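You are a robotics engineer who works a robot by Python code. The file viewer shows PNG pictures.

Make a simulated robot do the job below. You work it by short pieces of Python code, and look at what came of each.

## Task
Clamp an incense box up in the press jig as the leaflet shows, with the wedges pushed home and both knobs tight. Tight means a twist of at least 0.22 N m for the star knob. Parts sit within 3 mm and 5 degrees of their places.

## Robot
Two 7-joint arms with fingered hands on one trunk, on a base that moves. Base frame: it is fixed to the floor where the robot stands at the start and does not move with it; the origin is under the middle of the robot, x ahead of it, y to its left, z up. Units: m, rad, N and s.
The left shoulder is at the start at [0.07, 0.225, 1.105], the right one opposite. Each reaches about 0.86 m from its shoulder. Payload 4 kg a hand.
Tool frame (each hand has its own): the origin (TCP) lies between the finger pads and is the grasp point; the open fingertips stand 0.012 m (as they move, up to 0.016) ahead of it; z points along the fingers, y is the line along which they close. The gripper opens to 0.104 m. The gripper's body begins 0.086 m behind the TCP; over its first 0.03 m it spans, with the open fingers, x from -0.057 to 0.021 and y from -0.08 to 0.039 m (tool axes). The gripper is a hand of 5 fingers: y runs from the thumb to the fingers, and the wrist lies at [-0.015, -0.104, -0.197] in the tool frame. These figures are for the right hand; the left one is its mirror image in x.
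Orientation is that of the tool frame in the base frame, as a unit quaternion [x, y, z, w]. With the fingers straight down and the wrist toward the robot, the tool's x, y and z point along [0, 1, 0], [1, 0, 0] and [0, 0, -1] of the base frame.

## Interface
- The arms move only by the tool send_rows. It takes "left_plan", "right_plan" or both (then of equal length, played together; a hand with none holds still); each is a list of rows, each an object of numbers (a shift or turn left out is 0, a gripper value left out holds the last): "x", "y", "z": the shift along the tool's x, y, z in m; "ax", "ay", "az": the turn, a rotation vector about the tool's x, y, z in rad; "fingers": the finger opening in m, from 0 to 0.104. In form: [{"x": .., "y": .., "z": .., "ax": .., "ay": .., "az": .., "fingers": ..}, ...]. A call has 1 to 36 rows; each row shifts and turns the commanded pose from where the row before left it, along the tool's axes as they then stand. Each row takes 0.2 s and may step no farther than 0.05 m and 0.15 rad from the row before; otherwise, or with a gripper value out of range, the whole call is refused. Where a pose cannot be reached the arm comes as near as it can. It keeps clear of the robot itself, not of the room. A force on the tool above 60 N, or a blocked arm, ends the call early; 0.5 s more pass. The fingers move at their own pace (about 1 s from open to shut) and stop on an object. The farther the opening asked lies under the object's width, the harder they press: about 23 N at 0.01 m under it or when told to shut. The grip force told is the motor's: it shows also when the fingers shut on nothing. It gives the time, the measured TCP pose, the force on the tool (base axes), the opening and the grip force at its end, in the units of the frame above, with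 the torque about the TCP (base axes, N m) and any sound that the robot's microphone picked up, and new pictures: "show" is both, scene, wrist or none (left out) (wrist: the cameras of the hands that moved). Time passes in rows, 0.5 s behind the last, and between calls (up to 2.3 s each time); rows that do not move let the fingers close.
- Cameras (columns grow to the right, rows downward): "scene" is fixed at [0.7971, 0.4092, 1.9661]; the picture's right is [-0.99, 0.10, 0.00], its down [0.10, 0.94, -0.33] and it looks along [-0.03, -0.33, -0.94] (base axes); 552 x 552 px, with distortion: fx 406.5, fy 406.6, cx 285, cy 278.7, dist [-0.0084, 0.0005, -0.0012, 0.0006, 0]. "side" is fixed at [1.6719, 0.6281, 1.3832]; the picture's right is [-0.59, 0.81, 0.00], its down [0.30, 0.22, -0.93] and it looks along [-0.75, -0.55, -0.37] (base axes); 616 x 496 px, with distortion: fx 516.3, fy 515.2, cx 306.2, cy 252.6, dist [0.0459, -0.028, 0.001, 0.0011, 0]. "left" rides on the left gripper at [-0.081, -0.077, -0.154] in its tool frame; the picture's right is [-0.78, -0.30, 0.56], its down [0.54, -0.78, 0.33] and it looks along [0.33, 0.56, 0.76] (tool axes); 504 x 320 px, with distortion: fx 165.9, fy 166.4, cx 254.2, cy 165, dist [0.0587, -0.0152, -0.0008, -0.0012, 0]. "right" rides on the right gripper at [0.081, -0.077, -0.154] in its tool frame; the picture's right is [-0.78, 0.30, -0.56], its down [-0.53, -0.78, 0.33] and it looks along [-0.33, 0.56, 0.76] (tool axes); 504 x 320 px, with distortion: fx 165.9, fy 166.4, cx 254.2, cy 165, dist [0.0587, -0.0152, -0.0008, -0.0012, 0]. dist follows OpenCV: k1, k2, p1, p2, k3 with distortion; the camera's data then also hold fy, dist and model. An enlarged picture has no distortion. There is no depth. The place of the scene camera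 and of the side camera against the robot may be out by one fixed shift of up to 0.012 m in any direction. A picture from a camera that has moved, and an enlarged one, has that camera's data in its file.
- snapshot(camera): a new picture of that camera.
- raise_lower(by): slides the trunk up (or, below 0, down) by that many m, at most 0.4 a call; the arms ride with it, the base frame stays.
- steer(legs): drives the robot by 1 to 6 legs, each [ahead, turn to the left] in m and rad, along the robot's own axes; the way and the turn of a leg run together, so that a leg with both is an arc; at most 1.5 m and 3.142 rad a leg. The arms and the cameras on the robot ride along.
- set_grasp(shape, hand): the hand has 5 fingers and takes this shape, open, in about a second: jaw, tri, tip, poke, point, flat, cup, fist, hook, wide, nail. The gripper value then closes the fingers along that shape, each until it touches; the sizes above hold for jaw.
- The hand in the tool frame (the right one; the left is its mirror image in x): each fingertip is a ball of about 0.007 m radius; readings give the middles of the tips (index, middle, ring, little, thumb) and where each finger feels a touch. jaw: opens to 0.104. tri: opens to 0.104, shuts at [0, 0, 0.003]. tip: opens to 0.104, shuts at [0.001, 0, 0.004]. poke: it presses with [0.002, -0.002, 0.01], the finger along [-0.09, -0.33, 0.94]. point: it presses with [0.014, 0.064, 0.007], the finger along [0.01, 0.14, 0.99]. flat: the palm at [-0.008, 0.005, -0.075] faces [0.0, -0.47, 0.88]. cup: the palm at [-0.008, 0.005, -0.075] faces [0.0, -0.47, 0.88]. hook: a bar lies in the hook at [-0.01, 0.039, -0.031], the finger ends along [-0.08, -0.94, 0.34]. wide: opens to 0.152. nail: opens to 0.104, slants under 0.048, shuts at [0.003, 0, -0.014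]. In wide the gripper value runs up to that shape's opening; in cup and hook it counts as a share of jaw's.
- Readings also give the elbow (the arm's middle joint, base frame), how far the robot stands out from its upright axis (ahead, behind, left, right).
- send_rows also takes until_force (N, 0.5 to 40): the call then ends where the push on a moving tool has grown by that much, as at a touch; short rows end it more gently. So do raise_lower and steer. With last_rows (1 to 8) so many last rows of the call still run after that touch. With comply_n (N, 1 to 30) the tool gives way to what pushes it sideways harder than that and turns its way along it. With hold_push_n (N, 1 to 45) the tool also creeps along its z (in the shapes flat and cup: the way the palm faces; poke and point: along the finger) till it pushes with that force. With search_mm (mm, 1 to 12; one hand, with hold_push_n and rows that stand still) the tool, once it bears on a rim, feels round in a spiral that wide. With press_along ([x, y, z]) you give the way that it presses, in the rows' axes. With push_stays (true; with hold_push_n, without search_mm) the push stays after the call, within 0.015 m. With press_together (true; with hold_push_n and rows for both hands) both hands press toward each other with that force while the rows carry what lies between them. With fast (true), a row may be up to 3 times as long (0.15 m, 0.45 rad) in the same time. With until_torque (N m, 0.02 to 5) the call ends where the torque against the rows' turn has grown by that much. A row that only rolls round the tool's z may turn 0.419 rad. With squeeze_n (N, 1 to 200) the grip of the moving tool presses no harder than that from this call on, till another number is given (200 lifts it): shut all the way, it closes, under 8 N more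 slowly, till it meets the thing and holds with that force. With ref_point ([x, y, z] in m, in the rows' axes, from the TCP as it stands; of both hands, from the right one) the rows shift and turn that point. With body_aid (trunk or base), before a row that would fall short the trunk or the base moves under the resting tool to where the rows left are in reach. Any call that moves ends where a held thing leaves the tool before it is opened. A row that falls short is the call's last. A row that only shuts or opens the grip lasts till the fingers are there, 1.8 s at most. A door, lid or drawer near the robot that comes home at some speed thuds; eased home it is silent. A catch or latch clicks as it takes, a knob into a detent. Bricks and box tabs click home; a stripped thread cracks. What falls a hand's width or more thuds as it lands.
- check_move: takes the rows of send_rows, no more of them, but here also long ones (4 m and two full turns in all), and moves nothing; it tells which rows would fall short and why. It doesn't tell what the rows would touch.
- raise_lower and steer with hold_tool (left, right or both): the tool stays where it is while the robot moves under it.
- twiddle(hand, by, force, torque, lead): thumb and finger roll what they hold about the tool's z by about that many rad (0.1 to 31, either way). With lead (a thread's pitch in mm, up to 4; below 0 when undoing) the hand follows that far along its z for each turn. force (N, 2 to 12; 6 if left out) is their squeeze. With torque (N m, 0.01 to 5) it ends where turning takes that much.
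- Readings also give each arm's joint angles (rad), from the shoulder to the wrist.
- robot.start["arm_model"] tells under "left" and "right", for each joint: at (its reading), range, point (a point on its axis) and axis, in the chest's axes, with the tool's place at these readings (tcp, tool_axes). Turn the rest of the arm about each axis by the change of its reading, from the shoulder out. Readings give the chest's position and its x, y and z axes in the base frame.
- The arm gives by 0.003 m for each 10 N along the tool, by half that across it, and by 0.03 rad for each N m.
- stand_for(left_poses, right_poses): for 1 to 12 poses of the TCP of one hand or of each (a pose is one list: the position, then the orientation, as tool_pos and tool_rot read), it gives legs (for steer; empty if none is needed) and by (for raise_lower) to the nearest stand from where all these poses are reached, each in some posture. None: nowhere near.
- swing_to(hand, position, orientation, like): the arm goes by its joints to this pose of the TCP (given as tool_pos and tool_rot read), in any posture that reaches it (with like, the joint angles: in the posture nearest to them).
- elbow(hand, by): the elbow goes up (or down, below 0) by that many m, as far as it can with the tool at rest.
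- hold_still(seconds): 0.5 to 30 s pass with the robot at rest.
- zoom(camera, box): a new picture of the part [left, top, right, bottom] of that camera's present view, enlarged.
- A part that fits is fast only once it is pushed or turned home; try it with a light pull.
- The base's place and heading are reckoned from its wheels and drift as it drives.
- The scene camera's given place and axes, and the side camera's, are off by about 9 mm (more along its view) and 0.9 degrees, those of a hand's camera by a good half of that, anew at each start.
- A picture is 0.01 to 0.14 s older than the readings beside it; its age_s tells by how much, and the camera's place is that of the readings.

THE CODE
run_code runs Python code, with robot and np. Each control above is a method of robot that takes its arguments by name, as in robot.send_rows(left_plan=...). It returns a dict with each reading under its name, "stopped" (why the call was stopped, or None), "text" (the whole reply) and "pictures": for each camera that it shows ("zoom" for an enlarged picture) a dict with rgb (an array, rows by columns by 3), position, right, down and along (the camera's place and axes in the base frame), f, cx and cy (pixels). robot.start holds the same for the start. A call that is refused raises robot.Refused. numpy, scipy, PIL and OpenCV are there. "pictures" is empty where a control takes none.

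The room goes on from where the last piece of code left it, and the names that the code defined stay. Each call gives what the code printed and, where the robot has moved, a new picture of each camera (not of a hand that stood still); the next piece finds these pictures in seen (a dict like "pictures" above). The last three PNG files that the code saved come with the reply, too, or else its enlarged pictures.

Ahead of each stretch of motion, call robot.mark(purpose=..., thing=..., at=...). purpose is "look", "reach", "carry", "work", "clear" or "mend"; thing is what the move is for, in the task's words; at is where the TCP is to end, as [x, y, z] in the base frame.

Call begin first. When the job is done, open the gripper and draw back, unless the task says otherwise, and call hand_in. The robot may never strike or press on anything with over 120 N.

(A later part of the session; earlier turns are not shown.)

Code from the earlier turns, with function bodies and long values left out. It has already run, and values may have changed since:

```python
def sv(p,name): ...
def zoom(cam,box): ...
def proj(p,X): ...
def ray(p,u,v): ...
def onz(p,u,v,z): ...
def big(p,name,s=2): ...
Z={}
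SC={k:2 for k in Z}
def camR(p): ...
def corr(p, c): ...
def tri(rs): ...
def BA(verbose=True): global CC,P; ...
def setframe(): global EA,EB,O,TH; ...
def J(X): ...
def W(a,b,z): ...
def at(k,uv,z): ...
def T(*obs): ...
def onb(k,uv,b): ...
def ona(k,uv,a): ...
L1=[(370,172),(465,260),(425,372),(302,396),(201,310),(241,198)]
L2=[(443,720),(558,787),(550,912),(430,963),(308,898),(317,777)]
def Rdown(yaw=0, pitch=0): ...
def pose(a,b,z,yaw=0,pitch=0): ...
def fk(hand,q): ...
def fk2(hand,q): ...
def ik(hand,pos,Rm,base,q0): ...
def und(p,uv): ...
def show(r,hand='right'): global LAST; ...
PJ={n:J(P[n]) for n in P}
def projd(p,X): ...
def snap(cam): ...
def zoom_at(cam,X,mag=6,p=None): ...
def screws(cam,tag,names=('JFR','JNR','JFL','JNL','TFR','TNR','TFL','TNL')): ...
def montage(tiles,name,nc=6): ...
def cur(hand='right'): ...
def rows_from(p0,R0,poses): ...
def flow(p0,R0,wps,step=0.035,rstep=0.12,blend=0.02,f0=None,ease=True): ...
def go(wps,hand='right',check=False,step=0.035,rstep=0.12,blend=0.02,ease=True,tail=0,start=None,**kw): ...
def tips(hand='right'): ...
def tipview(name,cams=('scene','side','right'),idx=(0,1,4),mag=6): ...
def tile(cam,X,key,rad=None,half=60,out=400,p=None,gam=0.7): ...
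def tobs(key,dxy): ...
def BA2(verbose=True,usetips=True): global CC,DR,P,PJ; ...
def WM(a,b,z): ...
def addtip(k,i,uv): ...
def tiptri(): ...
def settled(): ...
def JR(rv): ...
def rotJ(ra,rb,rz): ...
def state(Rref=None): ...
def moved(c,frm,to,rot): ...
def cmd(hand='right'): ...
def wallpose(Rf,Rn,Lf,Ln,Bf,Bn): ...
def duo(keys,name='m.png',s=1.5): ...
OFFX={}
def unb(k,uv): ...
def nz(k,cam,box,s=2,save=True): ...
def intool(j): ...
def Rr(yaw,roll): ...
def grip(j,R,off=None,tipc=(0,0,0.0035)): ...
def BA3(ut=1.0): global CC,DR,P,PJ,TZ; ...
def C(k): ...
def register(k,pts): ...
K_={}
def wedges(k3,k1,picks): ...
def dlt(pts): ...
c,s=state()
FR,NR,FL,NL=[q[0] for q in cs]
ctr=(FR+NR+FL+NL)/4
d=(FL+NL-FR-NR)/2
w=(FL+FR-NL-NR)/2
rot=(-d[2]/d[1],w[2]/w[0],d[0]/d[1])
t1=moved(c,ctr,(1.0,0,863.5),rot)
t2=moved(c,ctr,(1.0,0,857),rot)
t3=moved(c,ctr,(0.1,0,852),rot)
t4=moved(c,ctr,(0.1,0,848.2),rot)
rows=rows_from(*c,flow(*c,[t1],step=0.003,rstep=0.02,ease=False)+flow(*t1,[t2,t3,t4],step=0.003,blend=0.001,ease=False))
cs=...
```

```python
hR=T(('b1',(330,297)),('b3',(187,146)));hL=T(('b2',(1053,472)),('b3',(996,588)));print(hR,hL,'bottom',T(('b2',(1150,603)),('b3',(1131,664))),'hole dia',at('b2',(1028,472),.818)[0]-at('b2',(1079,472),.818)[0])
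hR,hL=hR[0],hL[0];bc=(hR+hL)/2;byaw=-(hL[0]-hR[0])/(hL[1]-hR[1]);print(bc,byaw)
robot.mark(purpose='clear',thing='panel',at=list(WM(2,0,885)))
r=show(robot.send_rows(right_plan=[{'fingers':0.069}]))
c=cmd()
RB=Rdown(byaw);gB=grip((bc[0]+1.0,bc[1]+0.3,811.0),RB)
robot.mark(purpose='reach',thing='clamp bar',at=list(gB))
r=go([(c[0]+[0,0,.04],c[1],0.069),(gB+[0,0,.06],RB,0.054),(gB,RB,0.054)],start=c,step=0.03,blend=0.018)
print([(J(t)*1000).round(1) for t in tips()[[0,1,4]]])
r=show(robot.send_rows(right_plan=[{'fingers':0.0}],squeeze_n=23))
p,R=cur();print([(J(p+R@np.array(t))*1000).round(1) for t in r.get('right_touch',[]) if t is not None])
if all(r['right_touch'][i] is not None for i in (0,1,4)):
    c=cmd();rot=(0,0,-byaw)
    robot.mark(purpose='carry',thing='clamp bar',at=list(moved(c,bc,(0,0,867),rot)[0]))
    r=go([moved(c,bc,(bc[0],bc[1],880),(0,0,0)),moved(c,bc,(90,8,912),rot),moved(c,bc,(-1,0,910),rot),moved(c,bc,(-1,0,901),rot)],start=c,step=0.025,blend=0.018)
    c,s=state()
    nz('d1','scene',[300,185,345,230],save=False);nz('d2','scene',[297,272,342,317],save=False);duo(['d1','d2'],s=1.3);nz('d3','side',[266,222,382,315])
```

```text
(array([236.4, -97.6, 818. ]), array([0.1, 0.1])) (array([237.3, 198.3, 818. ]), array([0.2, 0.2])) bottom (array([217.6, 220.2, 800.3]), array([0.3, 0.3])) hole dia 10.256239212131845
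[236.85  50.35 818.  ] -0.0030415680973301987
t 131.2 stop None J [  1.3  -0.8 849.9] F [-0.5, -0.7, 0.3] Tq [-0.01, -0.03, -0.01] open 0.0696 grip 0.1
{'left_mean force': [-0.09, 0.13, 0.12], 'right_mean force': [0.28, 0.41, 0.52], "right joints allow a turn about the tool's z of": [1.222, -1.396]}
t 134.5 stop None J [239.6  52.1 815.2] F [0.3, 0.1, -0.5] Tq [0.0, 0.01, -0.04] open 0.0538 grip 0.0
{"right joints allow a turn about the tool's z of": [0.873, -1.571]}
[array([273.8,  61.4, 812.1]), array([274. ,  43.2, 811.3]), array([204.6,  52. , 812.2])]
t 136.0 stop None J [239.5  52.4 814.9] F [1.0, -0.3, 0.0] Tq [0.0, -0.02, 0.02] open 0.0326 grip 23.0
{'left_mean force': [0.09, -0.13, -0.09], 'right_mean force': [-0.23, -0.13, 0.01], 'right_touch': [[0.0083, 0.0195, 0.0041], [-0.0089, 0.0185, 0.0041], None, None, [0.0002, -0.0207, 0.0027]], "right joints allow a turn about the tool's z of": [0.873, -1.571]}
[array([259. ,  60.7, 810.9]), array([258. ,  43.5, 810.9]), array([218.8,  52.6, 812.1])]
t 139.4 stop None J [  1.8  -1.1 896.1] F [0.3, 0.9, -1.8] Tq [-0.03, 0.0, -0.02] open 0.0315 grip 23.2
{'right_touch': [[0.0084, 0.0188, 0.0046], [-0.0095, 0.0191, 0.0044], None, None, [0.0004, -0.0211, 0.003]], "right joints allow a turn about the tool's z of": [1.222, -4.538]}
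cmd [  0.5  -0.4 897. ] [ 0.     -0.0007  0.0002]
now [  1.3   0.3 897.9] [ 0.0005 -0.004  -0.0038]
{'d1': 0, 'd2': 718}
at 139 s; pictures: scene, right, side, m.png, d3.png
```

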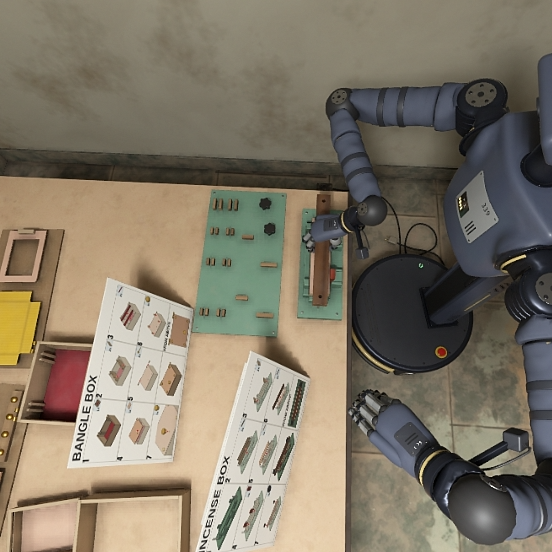

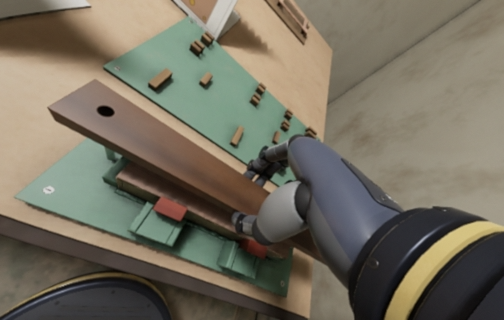

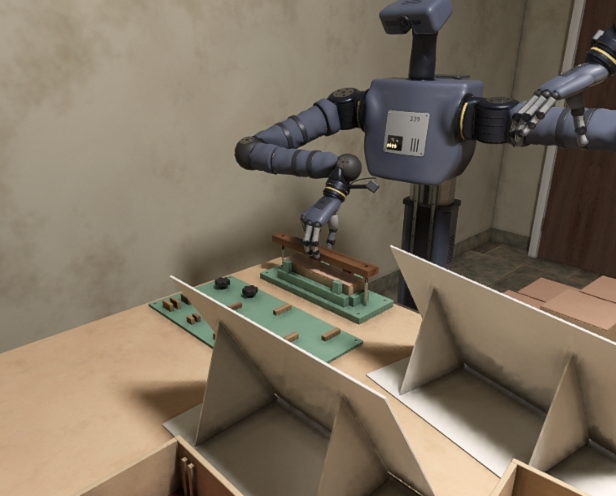

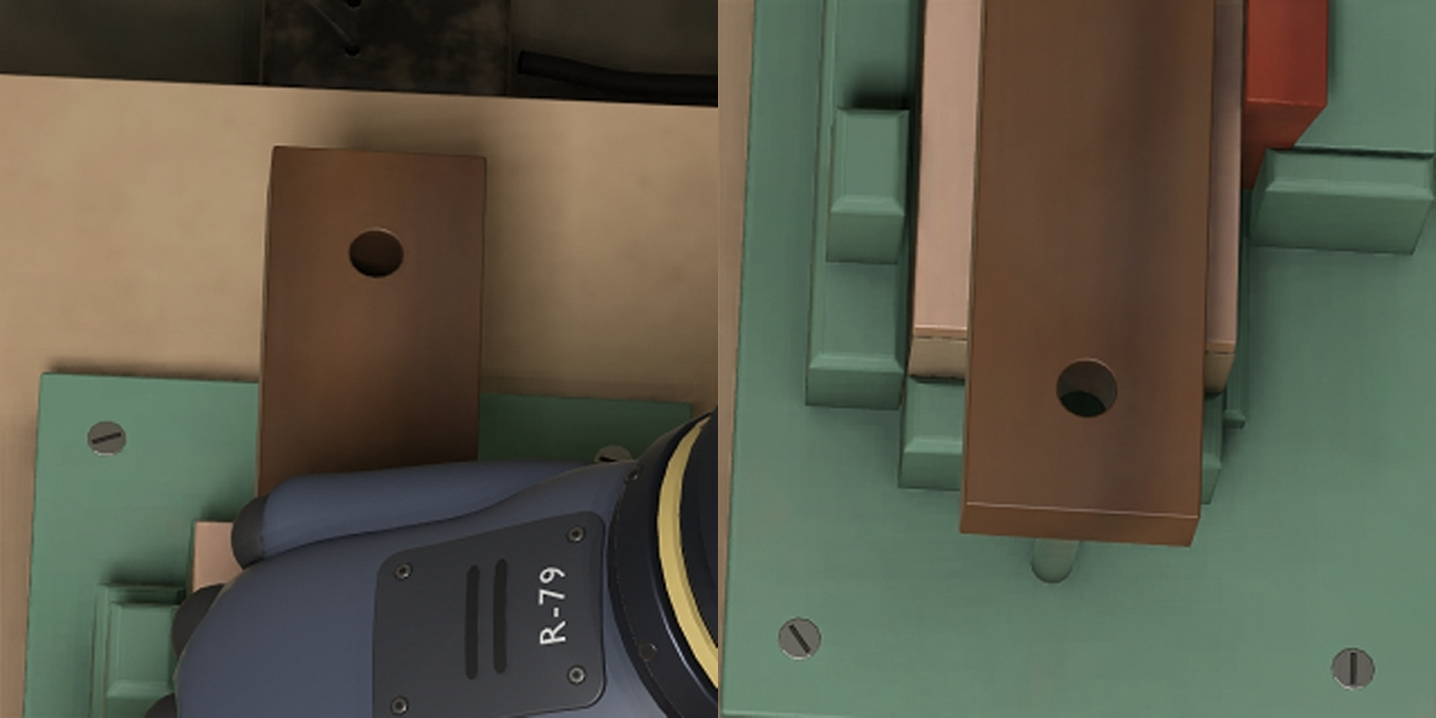

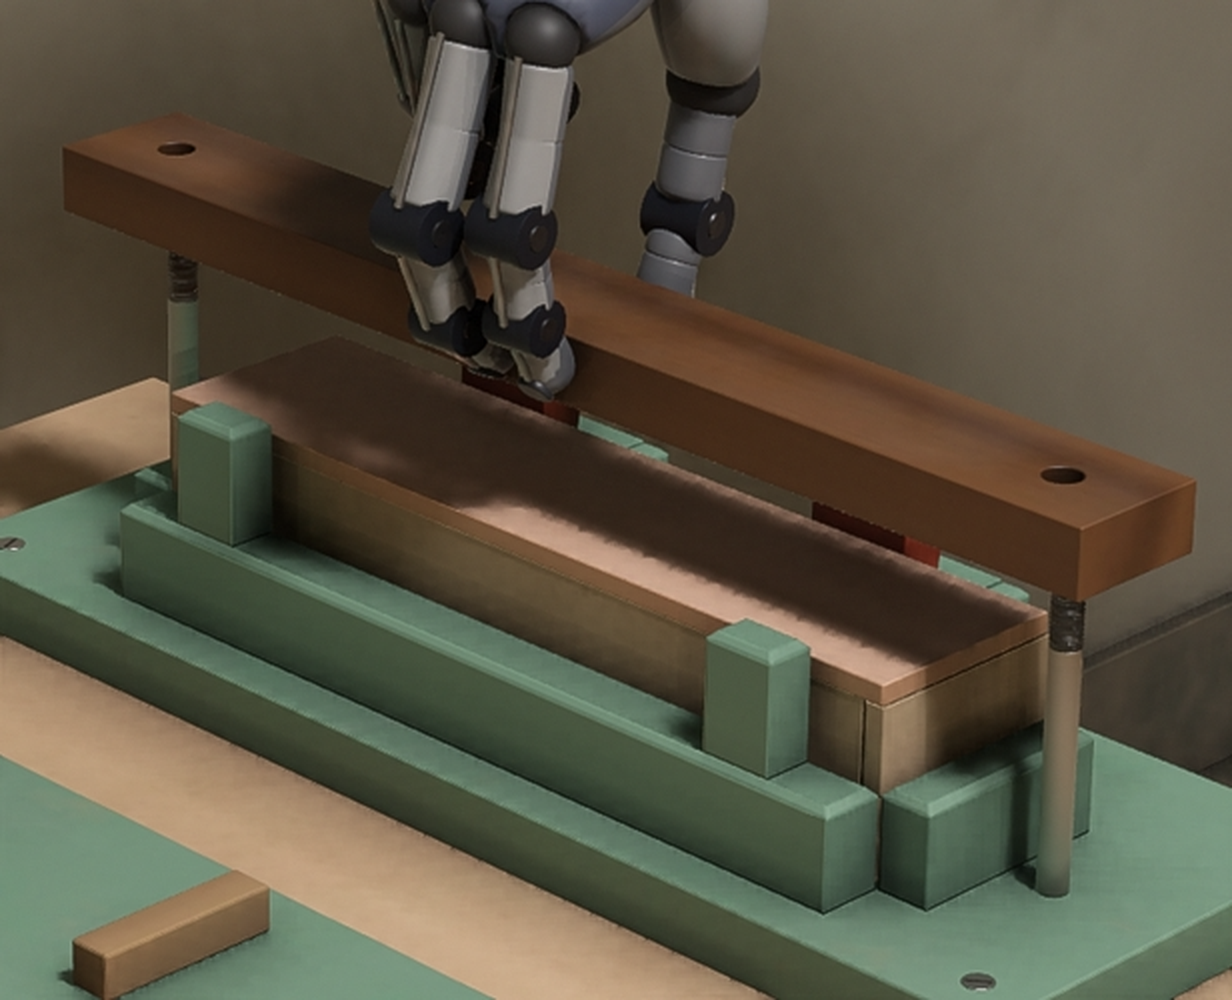

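```python
hR=T(('d1',(376,253)),('d3',(176,148)));hL=T(('d2',(1087,388)),('d3',(1062,475)));print(hR,hL)
cs=[T(('d2',(965,502)),('d3',(1080,529))),T(('d2',(1199,515)),('d3',(1197,481))),T(('d2',(960,533)),('d3',(1077,601))),T(('d1',(274,146)),('d3',(63,149))),T(('d1',(486,157)),('d3',(174,113)))]
for q in cs:print(q)
SRj=T(('j1',(584,137)),('sj',(240,180)));SLj=T(('j2',(609,738)),('sj',(948,452)));print('studs',SRj,SLj,K_['stud'],PJ['SR']*1000,PJ['SL']*1000)
```

```text
(array([  -0.7, -150.6,  900. ]), array([0.1, 0.1])) (array([  0.6, 145.2, 900.2]), array([0., 0.]))
(array([ 20.6, 166.6, 900. ]), array([0.2, 0.2]))
(array([-19.2, 166.9, 899.7]), array([0.4, 0.4]))
(array([ 20.6, 167.1, 883. ]), array([0., 0.]))
(array([  18.8, -172.8,  898.8]), array([0.1, 0.1]))
(array([ -20.5, -173. ,  898.9]), array([0.5, 0.5]))
studs (array([   0. , -147.8,  873.4]), array([0., 0.])) (array([  0.2, 148. , 873.5]), array([0., 0.])) [ -0.4 147.9 873.6] [  -0.1108 -147.9581  873.3018] [  0.1108 147.9581 873.3533]
at 139 s; pictures: none, as the robot has not moved
```

```python
f=(-0.05,-2.7,900.1);rot=(-0.002,0,0.004)
r=go([moved(c,f,(-0.15,0,898),rot),moved(c,f,(-0.15,0,893.5),rot)],start=c,step=0.003,blend=0.001,ease=False)
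c,s=state()
nz('d1','scene',[308,190,338,220],save=False);nz('d2','scene',[303,283,333,313],save=False);duo(['d1','d2'],s=1.3);nz('d3','side',[266,222,382,315])
```

```text
t 140.3 stop None J [  0.9   3.  891.4] F [-0.1, 0.4, -2.1] Tq [-0.01, -0.01, 0.01] open 0.0315 grip 23.1
{'right_touch': [[0.0081, 0.0191, 0.0051], [-0.0088, 0.0184, 0.0037], None, None, [0.0001, -0.0211, 0.0024]], "right joints allow a turn about the tool's z of": [1.222, -4.538]}
cmd [  0.5   2.5 891. ] [-0.0027 -0.      0.0042]
now [  0.1   4.8 891. ] [ 0.0003 -0.0038 -0.0023]
{'d1': 0, 'd2': 718}
at 140 s; pictures: scene, right, side, m.png, d3.png
```

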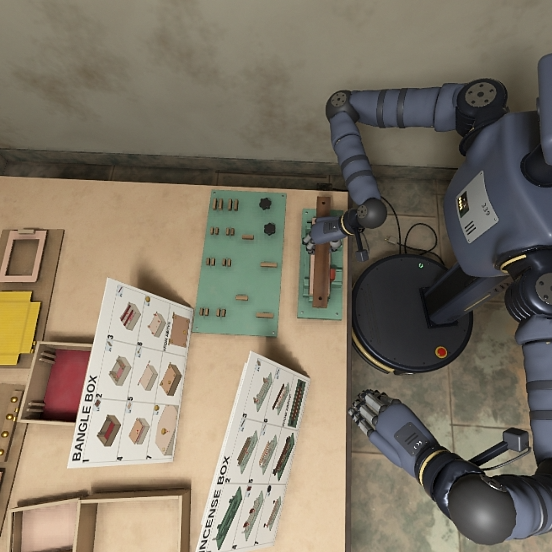

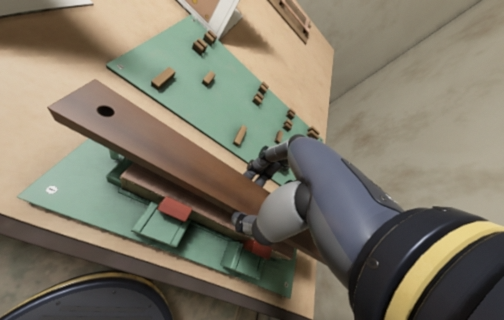

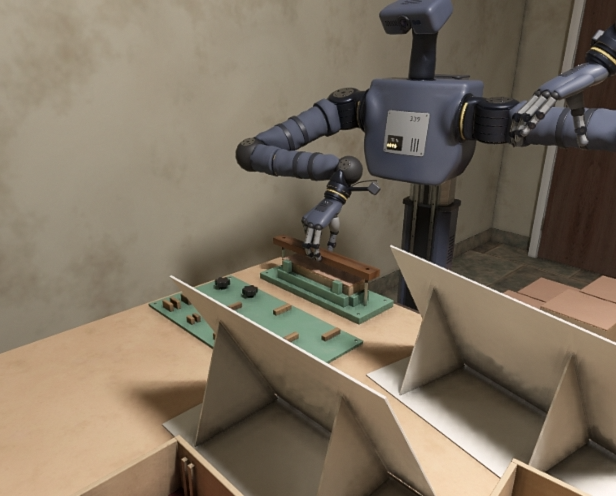

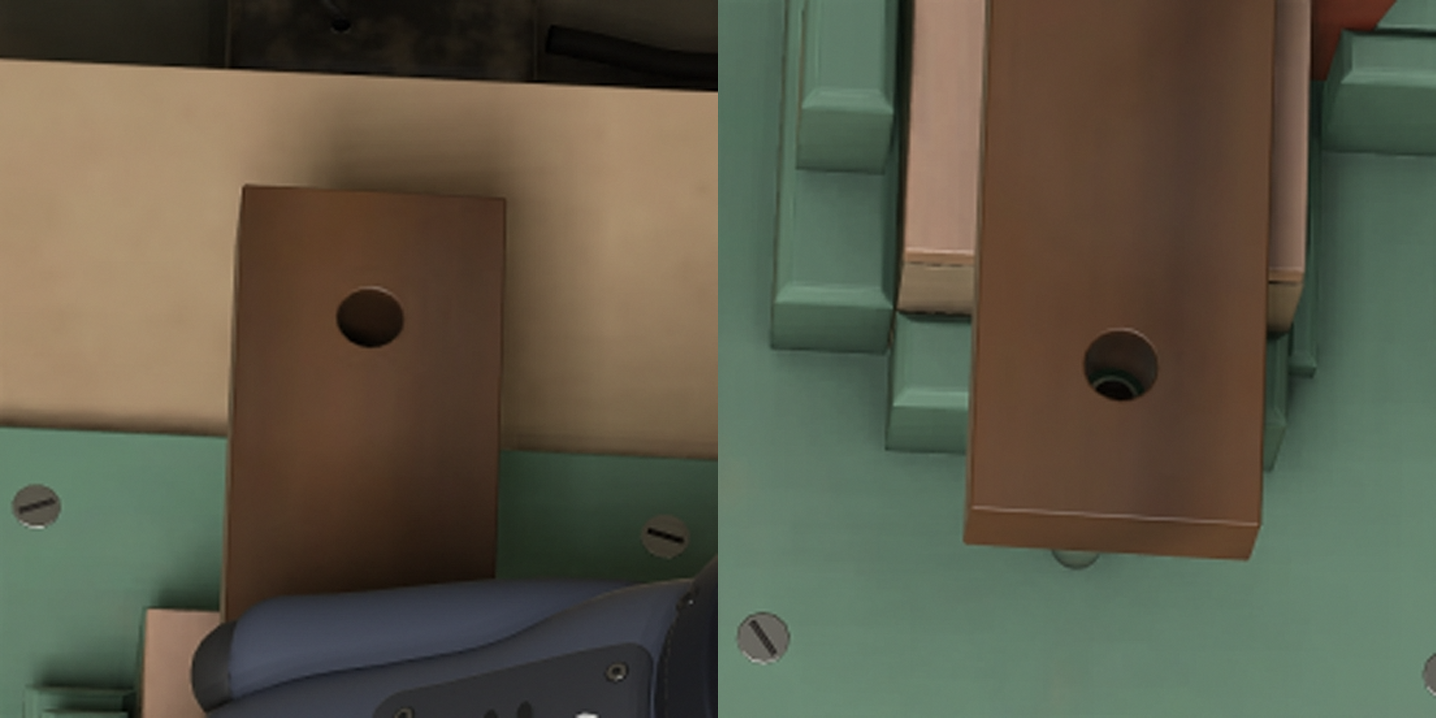

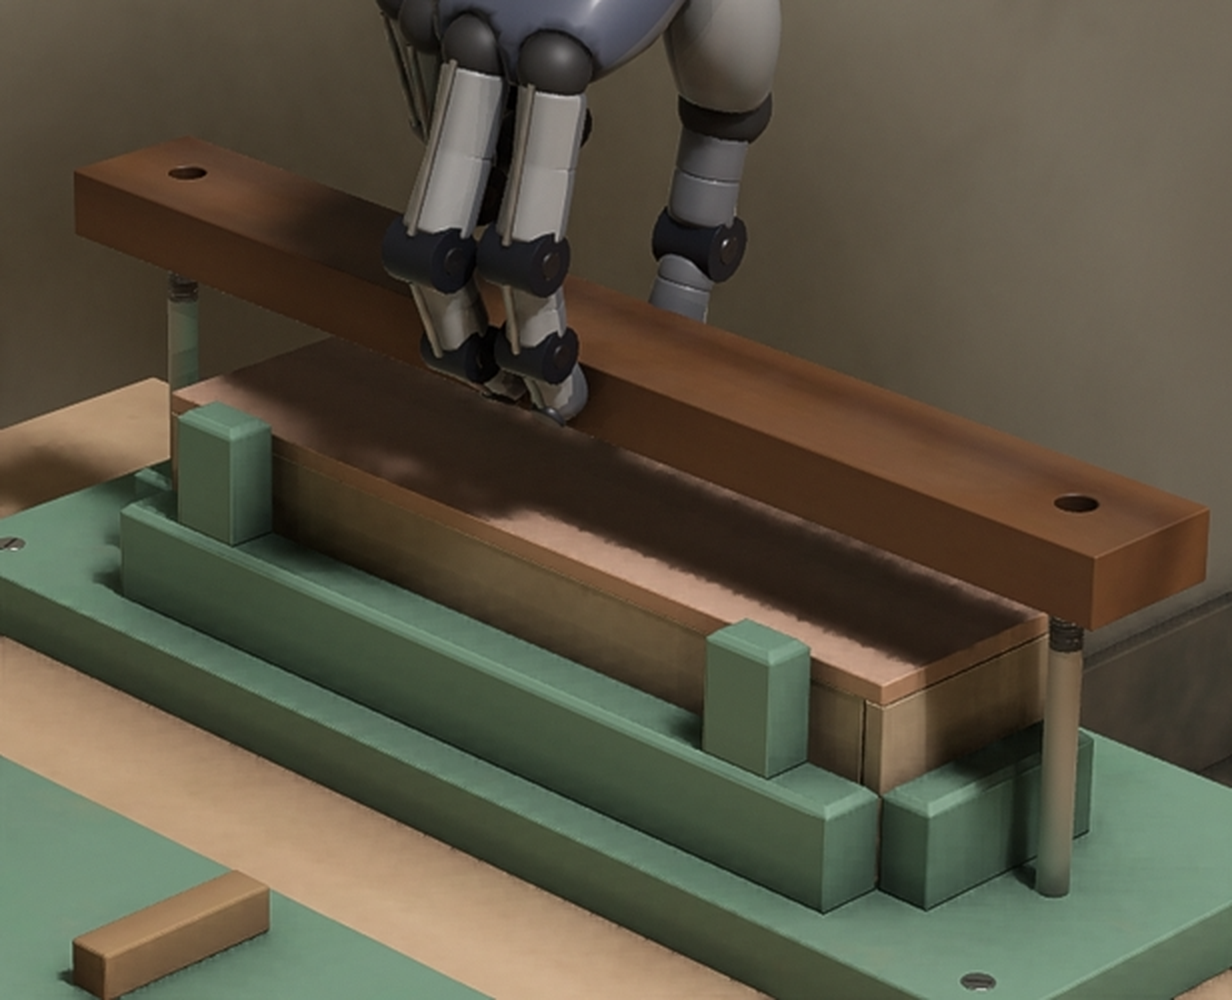

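```python
hR=T(('d1',(370,317)),('d3',(187,172)))[0];hL=T(('d2',(1121,364)),('d3',(1076,503)))[0];print(hR,hL)
f=(hR+hL)/2;rot=(0,0,(hL[0]-hR[0])/296)
if np.abs(f[:2]).max()<2 and abs(rot[2])<0.01:
    tgt=(-0.15-0.2*(f[0]+.15),-0.2*f[1]) if False else (-0.15,0.1)
    r=go([moved(c,f,(*tgt,f[2]-1),rot),moved(c,f,(*tgt,865.8),rot)],start=c,step=0.004,blend=0.001,until_force=7)
    nz('d1','scene',[308,193,338,223],save=False);nz('d2','scene',[303,283,333,313],save=False);duo(['d1','d2'],s=1.3);nz('d3','side',[266,222,382,315])
```

```text
[  -1.2 -147.   894.2] [ -0.1 148.8 894.4]
t 142.5 stop None J [  0.4   1.2 863.6] F [-0.1, -0.3, -0.2] Tq [0.01, 0.01, -0.03] open 0.0315 grip 22.8
{'right_touch': [[0.008, 0.0189, 0.0041], [-0.0086, 0.0194, 0.0033], None, None, [0.0001, -0.0211, 0.0032]], "right joints allow a turn about the tool's z of": [1.222, -1.396]}
{'d1': 0, 'd2': 718}
at 143 s; pictures: scene, right, side, m.png, d3.png
```

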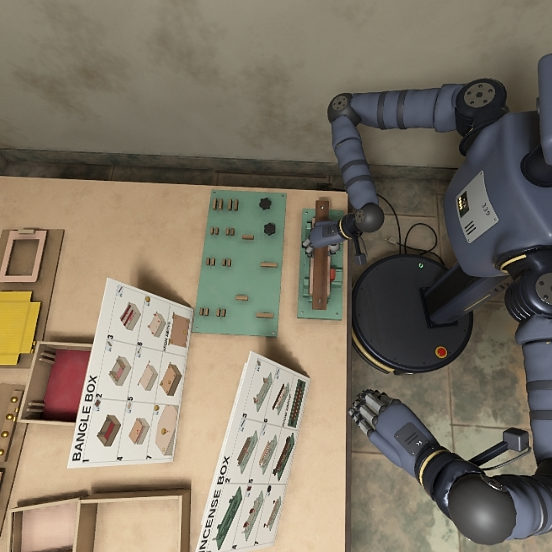

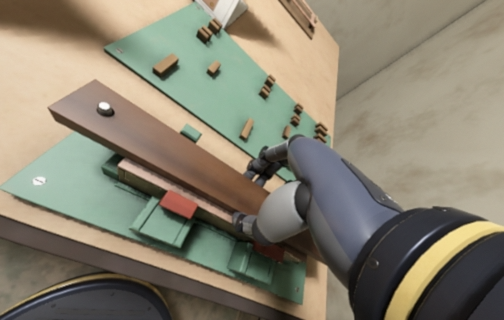

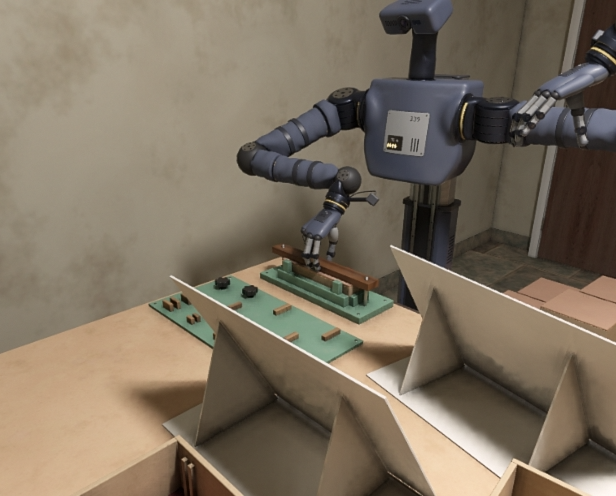

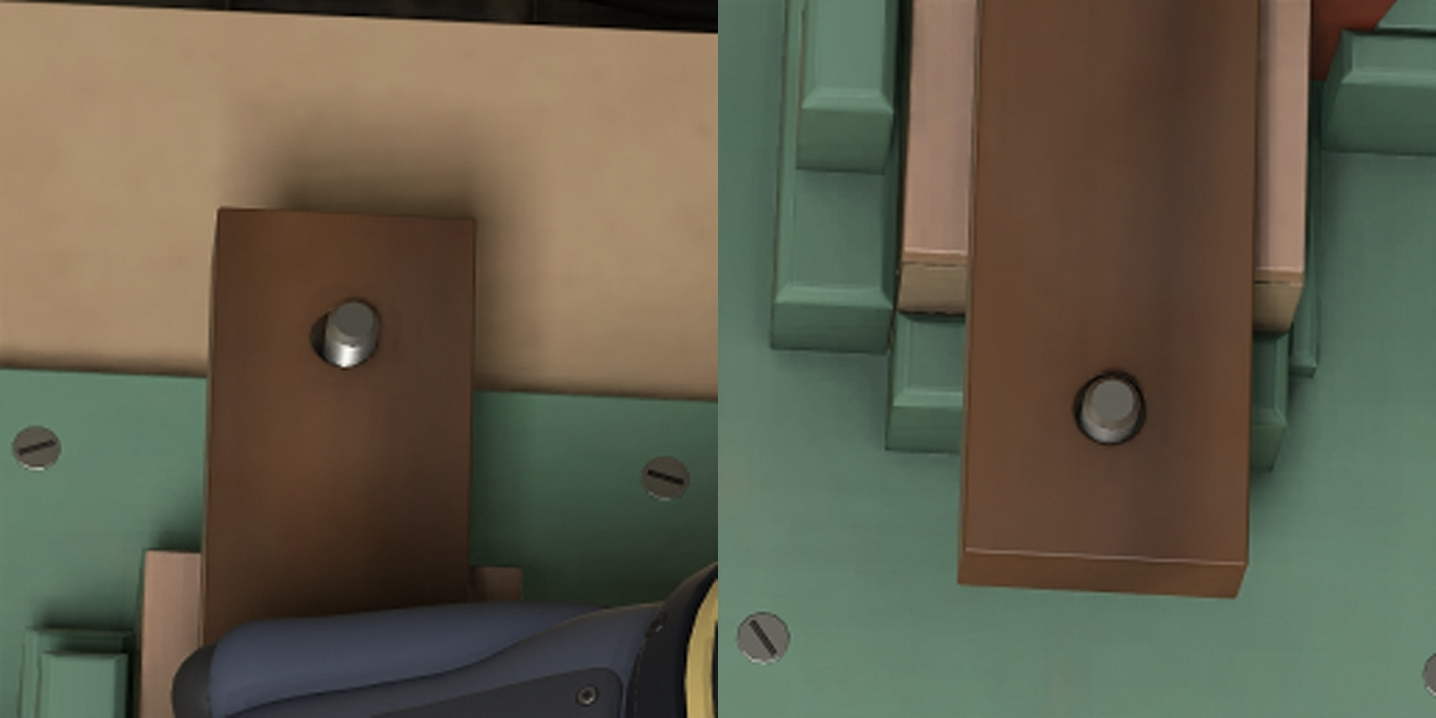

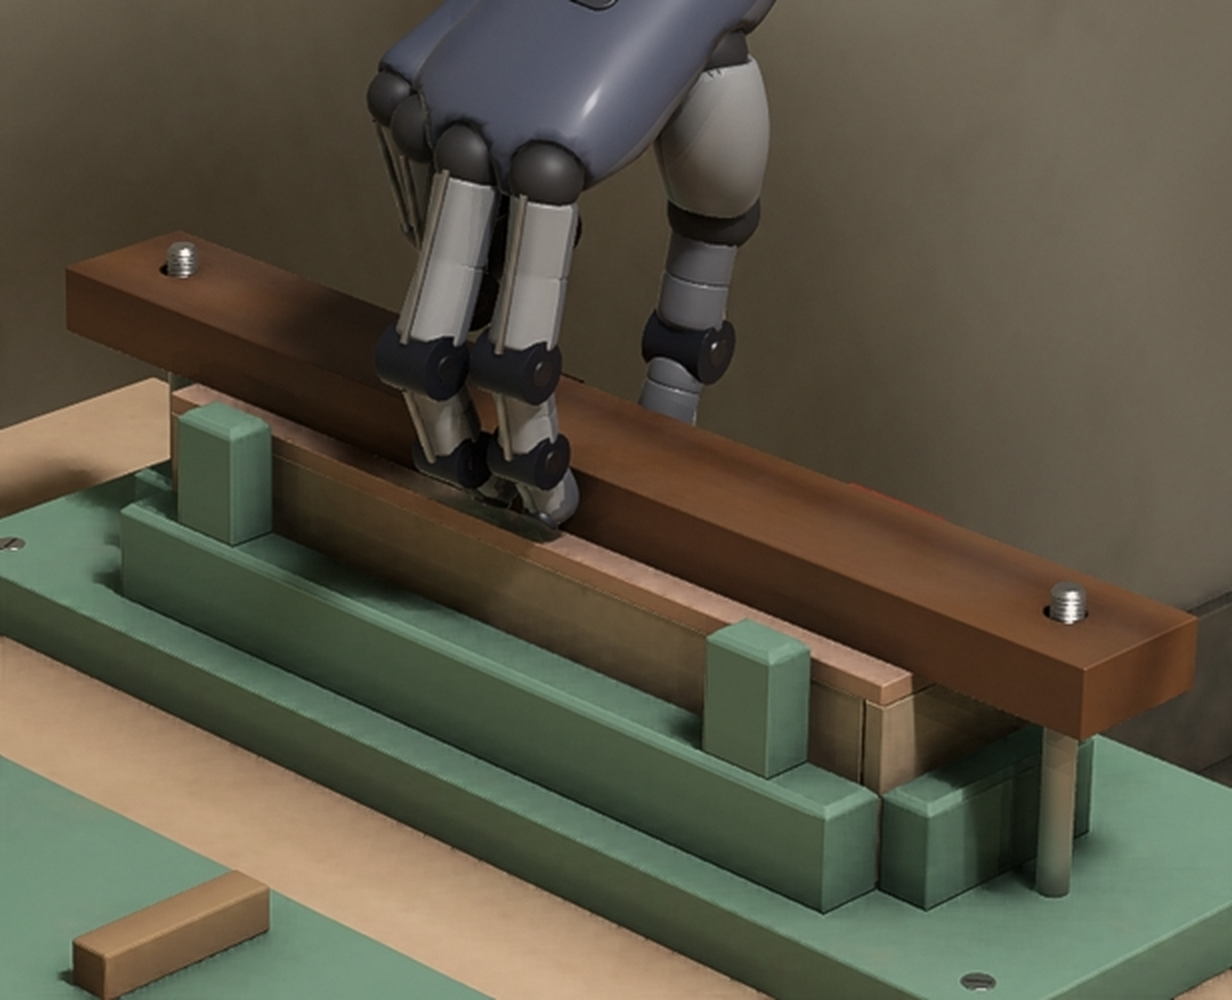

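```python
kz=T(('k1',(334,284.7)),('s4',(395,268.7)))[0][2]/1000;print(kz)
KN=[]
for L in (L1,L2):
    q=np.array([at('k1',u,kz) for u in L]);cc_=q.mean(0);ang=np.degrees(np.arctan2(*(q-cc_)[:,1::-1].T));KN.append((cc_,np.degrees(np.angle(np.exp(6j*np.radians(ang)).mean()))/6%60));print(KN[-1])
print('bar top',T(('d2',(966,548)),('d3',(1086,670))),T(('d1',(219,208)),('d3',(66,269))))
robot.mark(purpose='clear',thing='clamp bar',at=list(WM(25,-10,910)))
r=show(robot.send_rows(right_plan=[{'fingers':0.052}]))
c=cmd()
r=go([(c[0]+[0,0,.035],c[1]),(WM(25,-10,910),Rr(10,0))],start=c,step=0.03,blend=0.012)
k,ang=KN[1];RK=Rr(ang+30,0);gK=grip((k[0],k[1],kz*1000-6),RK,tipc=(0,-0.0008,0.0035))
robot.mark(purpose='reach',thing='star knob',at=list(gK))
r=show(robot.set_grasp(shape='tip',hand='right'))
c=cmd()
r=go([(gK+[0,0,.085],RK,0.05),(gK+[0,0,.02],RK,0.05)],start=c,step=0.03,rstep=0.14,blend=0.02)
c,s=state(RK)
tp=tips();print(r['right_fingertips'],[(J(t)*1000).round(1) for t in tp[[0,4]]],(J(tp[[0,4]].mean(0))*1000).round(1))
tipview('b',cams=('side','right'),idx=(0,4))
```

```text
0.8115
(array([ 180.369 , -185.5967,  811.5   ]), np.float64(17.009081333274366))
(array([159.4336, -96.5401, 811.5   ]), np.float64(30.453845773066913))
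bar top (array([ 18.9, 168.8, 866.6]), array([0.3, 0.3])) (array([  20.5, -170.5,  866.7]), array([0., 0.]))
t 144.0 stop None J [ -0.4   1.7 862.8] F [-0.6, 0.6, -0.5] Tq [0.0, 0.01, -0.01] open 0.0523 grip 0.0
{'left_mean force': [0.07, 0.01, -0.16], 'right_mean force': [0.34, -0.29, 0.72], "right joints allow a turn about the tool's z of": [1.222, -1.396]}
t 145.5 stop None J [ 24.5 -11.2 909.8] F [-0.2, 0.2, -0.2] Tq [0.0, 0.0, -0.01] open 0.0522 grip 0.0
{"right joints allow a turn about the tool's z of": [1.396, -4.363]}
t 146.4 stop None J [ 24.5 -10.2 910.4] F [-0.4, 0.0, 0.9] Tq [0.0, 0.03, -0.02] open 0.0974 grip 0.1
t 149.5 stop None J [159.6 -97.  829.5] F [-1.0, 0.5, -1.1] Tq [0.03, 0.02, 0.03] open 0.0497 grip 0.1
{"right joints allow a turn about the tool's z of": [0.0, -2.443]}
cmd [160.  -95.7 828.9] [ 0.      0.     -0.0002]
now [159.3 -95.9 830.9] [ 0.0037 -0.0029 -0.0039]
[[0.0004, 0.032, 0.0039], [-0.0088, -0.0046, -0.0467], [-0.0244, -0.0065, -0.0549], [-0.0357, -0.0084, -0.0613], [-0.0003, -0.0329, 0.0023]] [array([175.2, -69. , 825.7]), array([ 143.5, -125.7,  827.1])] [159.4 -97.4 826.4]
side 0 [642.9 569.9] 34.0
side 4 [593.  437.8] 32.5
right 0 [549.5 188.8] 33.2
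right 4 [444.8 491.5] 40.3
at 150 s; pictures: scene, right, side, bside.png, bright.png
```

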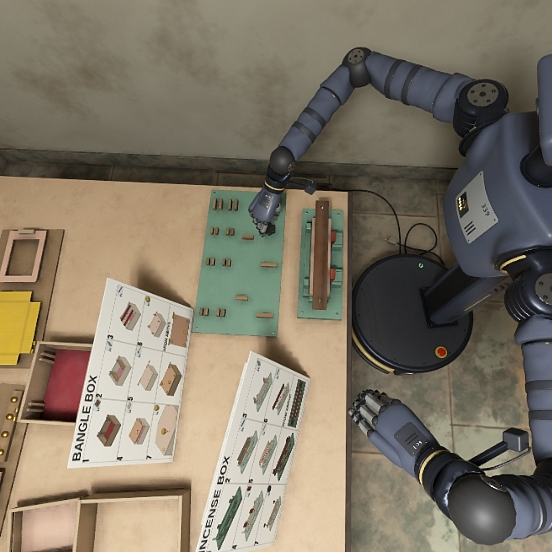

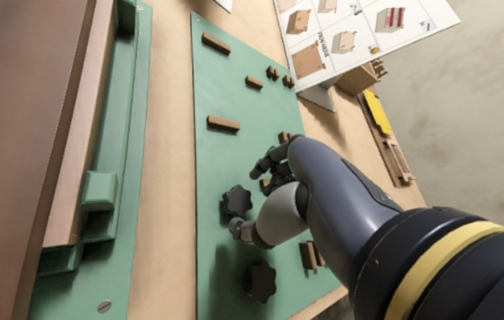

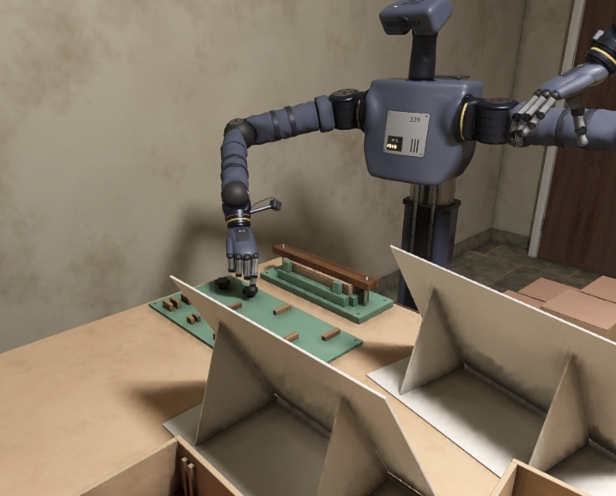

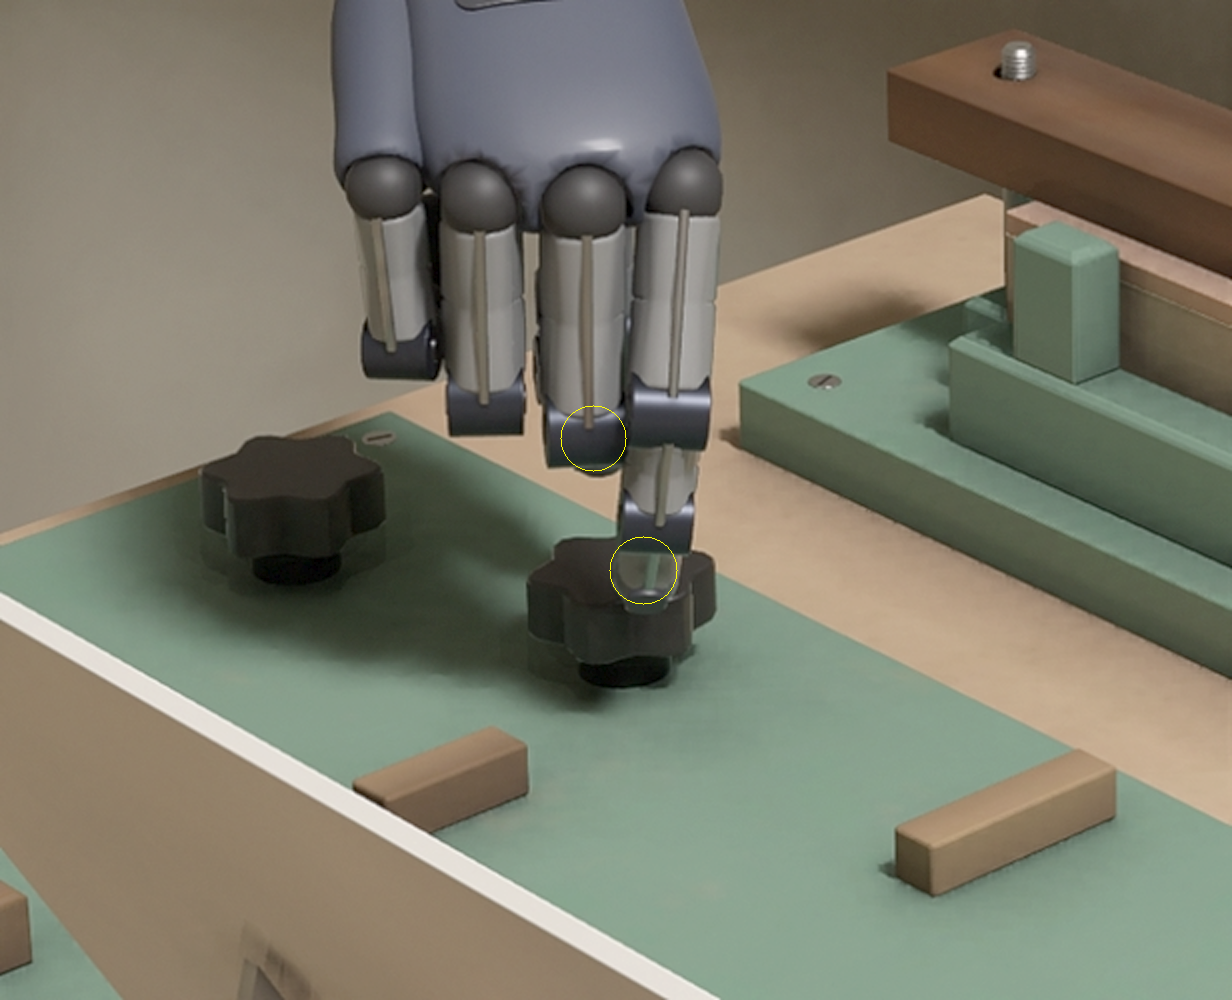

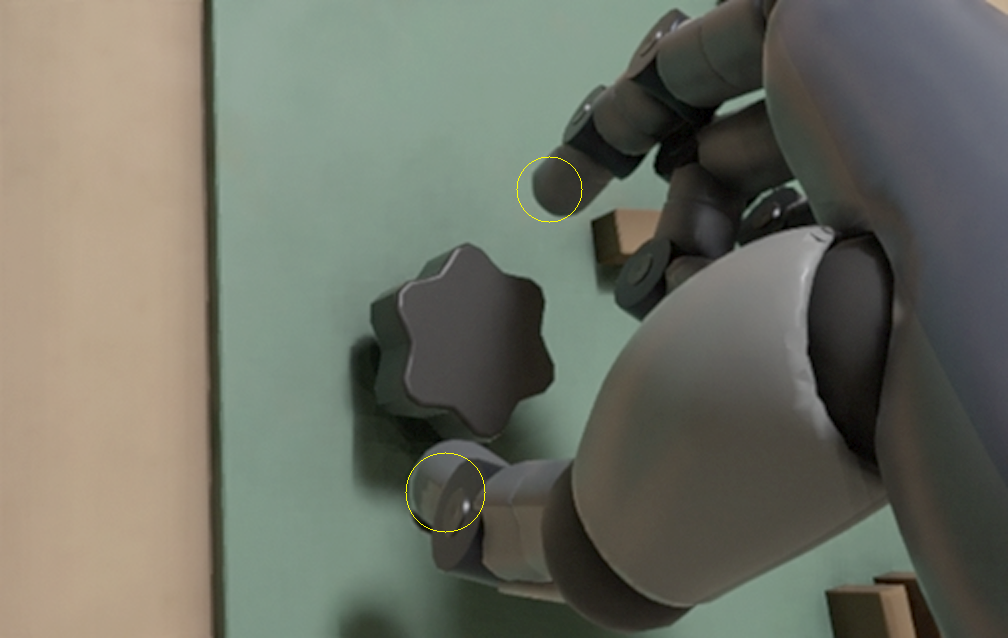

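```python
t=moved(c,(159.5,-96.9,826.2),(159.4,-96.5,805.8),(0,0,0))
r=go([t],start=c,step=0.011)
r=show(robot.send_rows(right_plan=[{'fingers':0.015}],squeeze_n=10))
p,R=cur();print(r['right_fingertips'],[(J(p+R@np.array(t))*1000).round(1) for t in r.get('right_touch',[]) if t is not None])
if r['right_touch'][0] is not None and r['right_touch'][4] is not None:
    c=cmd();f=(159.4,-96.5,787.8)
    robot.mark(purpose='carry',thing='star knob',at=list(moved(c,f,(0,148,873),(0,0,0))[0]))
    wp=[moved(c,f,(159.4,-96.5,870),(0,0,0)),moved(c,f,(70,60,900),(0,0,0)),moved(c,f,(0,148,898),(0,0,0)),moved(c,f,(0,148,880),(0,0,0))]
    r=go(wp,start=c,step=0.032,blend=0.016);print(r['right_joint angles'])
    c,s=state(RK)
    nz('d1','scene',[300,275,340,315]);nz('d3','side',[342,250,392,290])
    z=zoom_at('right',WM(0,148,885),mag=5);Z['dr']=z;SC['dr']=2;OFFX['dr']=0;big(z,'dr.png')
```

```text
t 150.6 stop None J [159.5 -96.7 809.4] F [0.0, -0.5, 0.1] Tq [0.0, 0.02, 0.01] open 0.0497 grip 0.0
{"right joints allow a turn about the tool's z of": [0.0, -1.92]}
t 151.9 stop None J [159.7 -97.  809.5] F [0.3, -0.4, 0.6] Tq [0.01, 0.03, -0.02] open 0.0312 grip 10.2
{'left_mean force': [0.0, -0.06, -0.07], 'right_mean force': [-0.12, 0.17, 0.36], 'right_touch': [[-0.0003, 0.0176, 0.0038], None, None, None, [-0.0005, -0.0178, 0.0037]], "right joints allow a turn about the tool's z of": [0.0, -1.92]}
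[[0.0013, 0.0226, 0.0041], [-0.0094, -0.0042, -0.0527], [-0.0249, -0.0073, -0.0605], [-0.0354, -0.0076, -0.0656], [0.0008, -0.0233, 0.0034]] [array([168.7, -81.9, 805.8]), array([ 151.3, -112.7,  805.7])]
t 155.3 stop None J [  1.7 148.5 901.1] F [1.1, 0.6, 0.7] Tq [-0.01, -0.02, 0.01] open 0.0309 grip 10.4
{'right_touch': [[0.0002, 0.0182, 0.0043], None, None, None, [0.0013, -0.0177, 0.0027]], "right joints allow a turn about the tool's z of": [2.443, -2.967]}
[1.382, 0.311, -1.7, 1.852, 0.866, -0.969, 0.859]
cmd [  0.6 149.1 901.3] [ 0.      0.     -0.0002]
now [ -0.1 149.  901.2] [ 0.0033 -0.0008 -0.0051]
at 155 s; pictures: scene, right, side, d1.png, d3.png, dr.png
```

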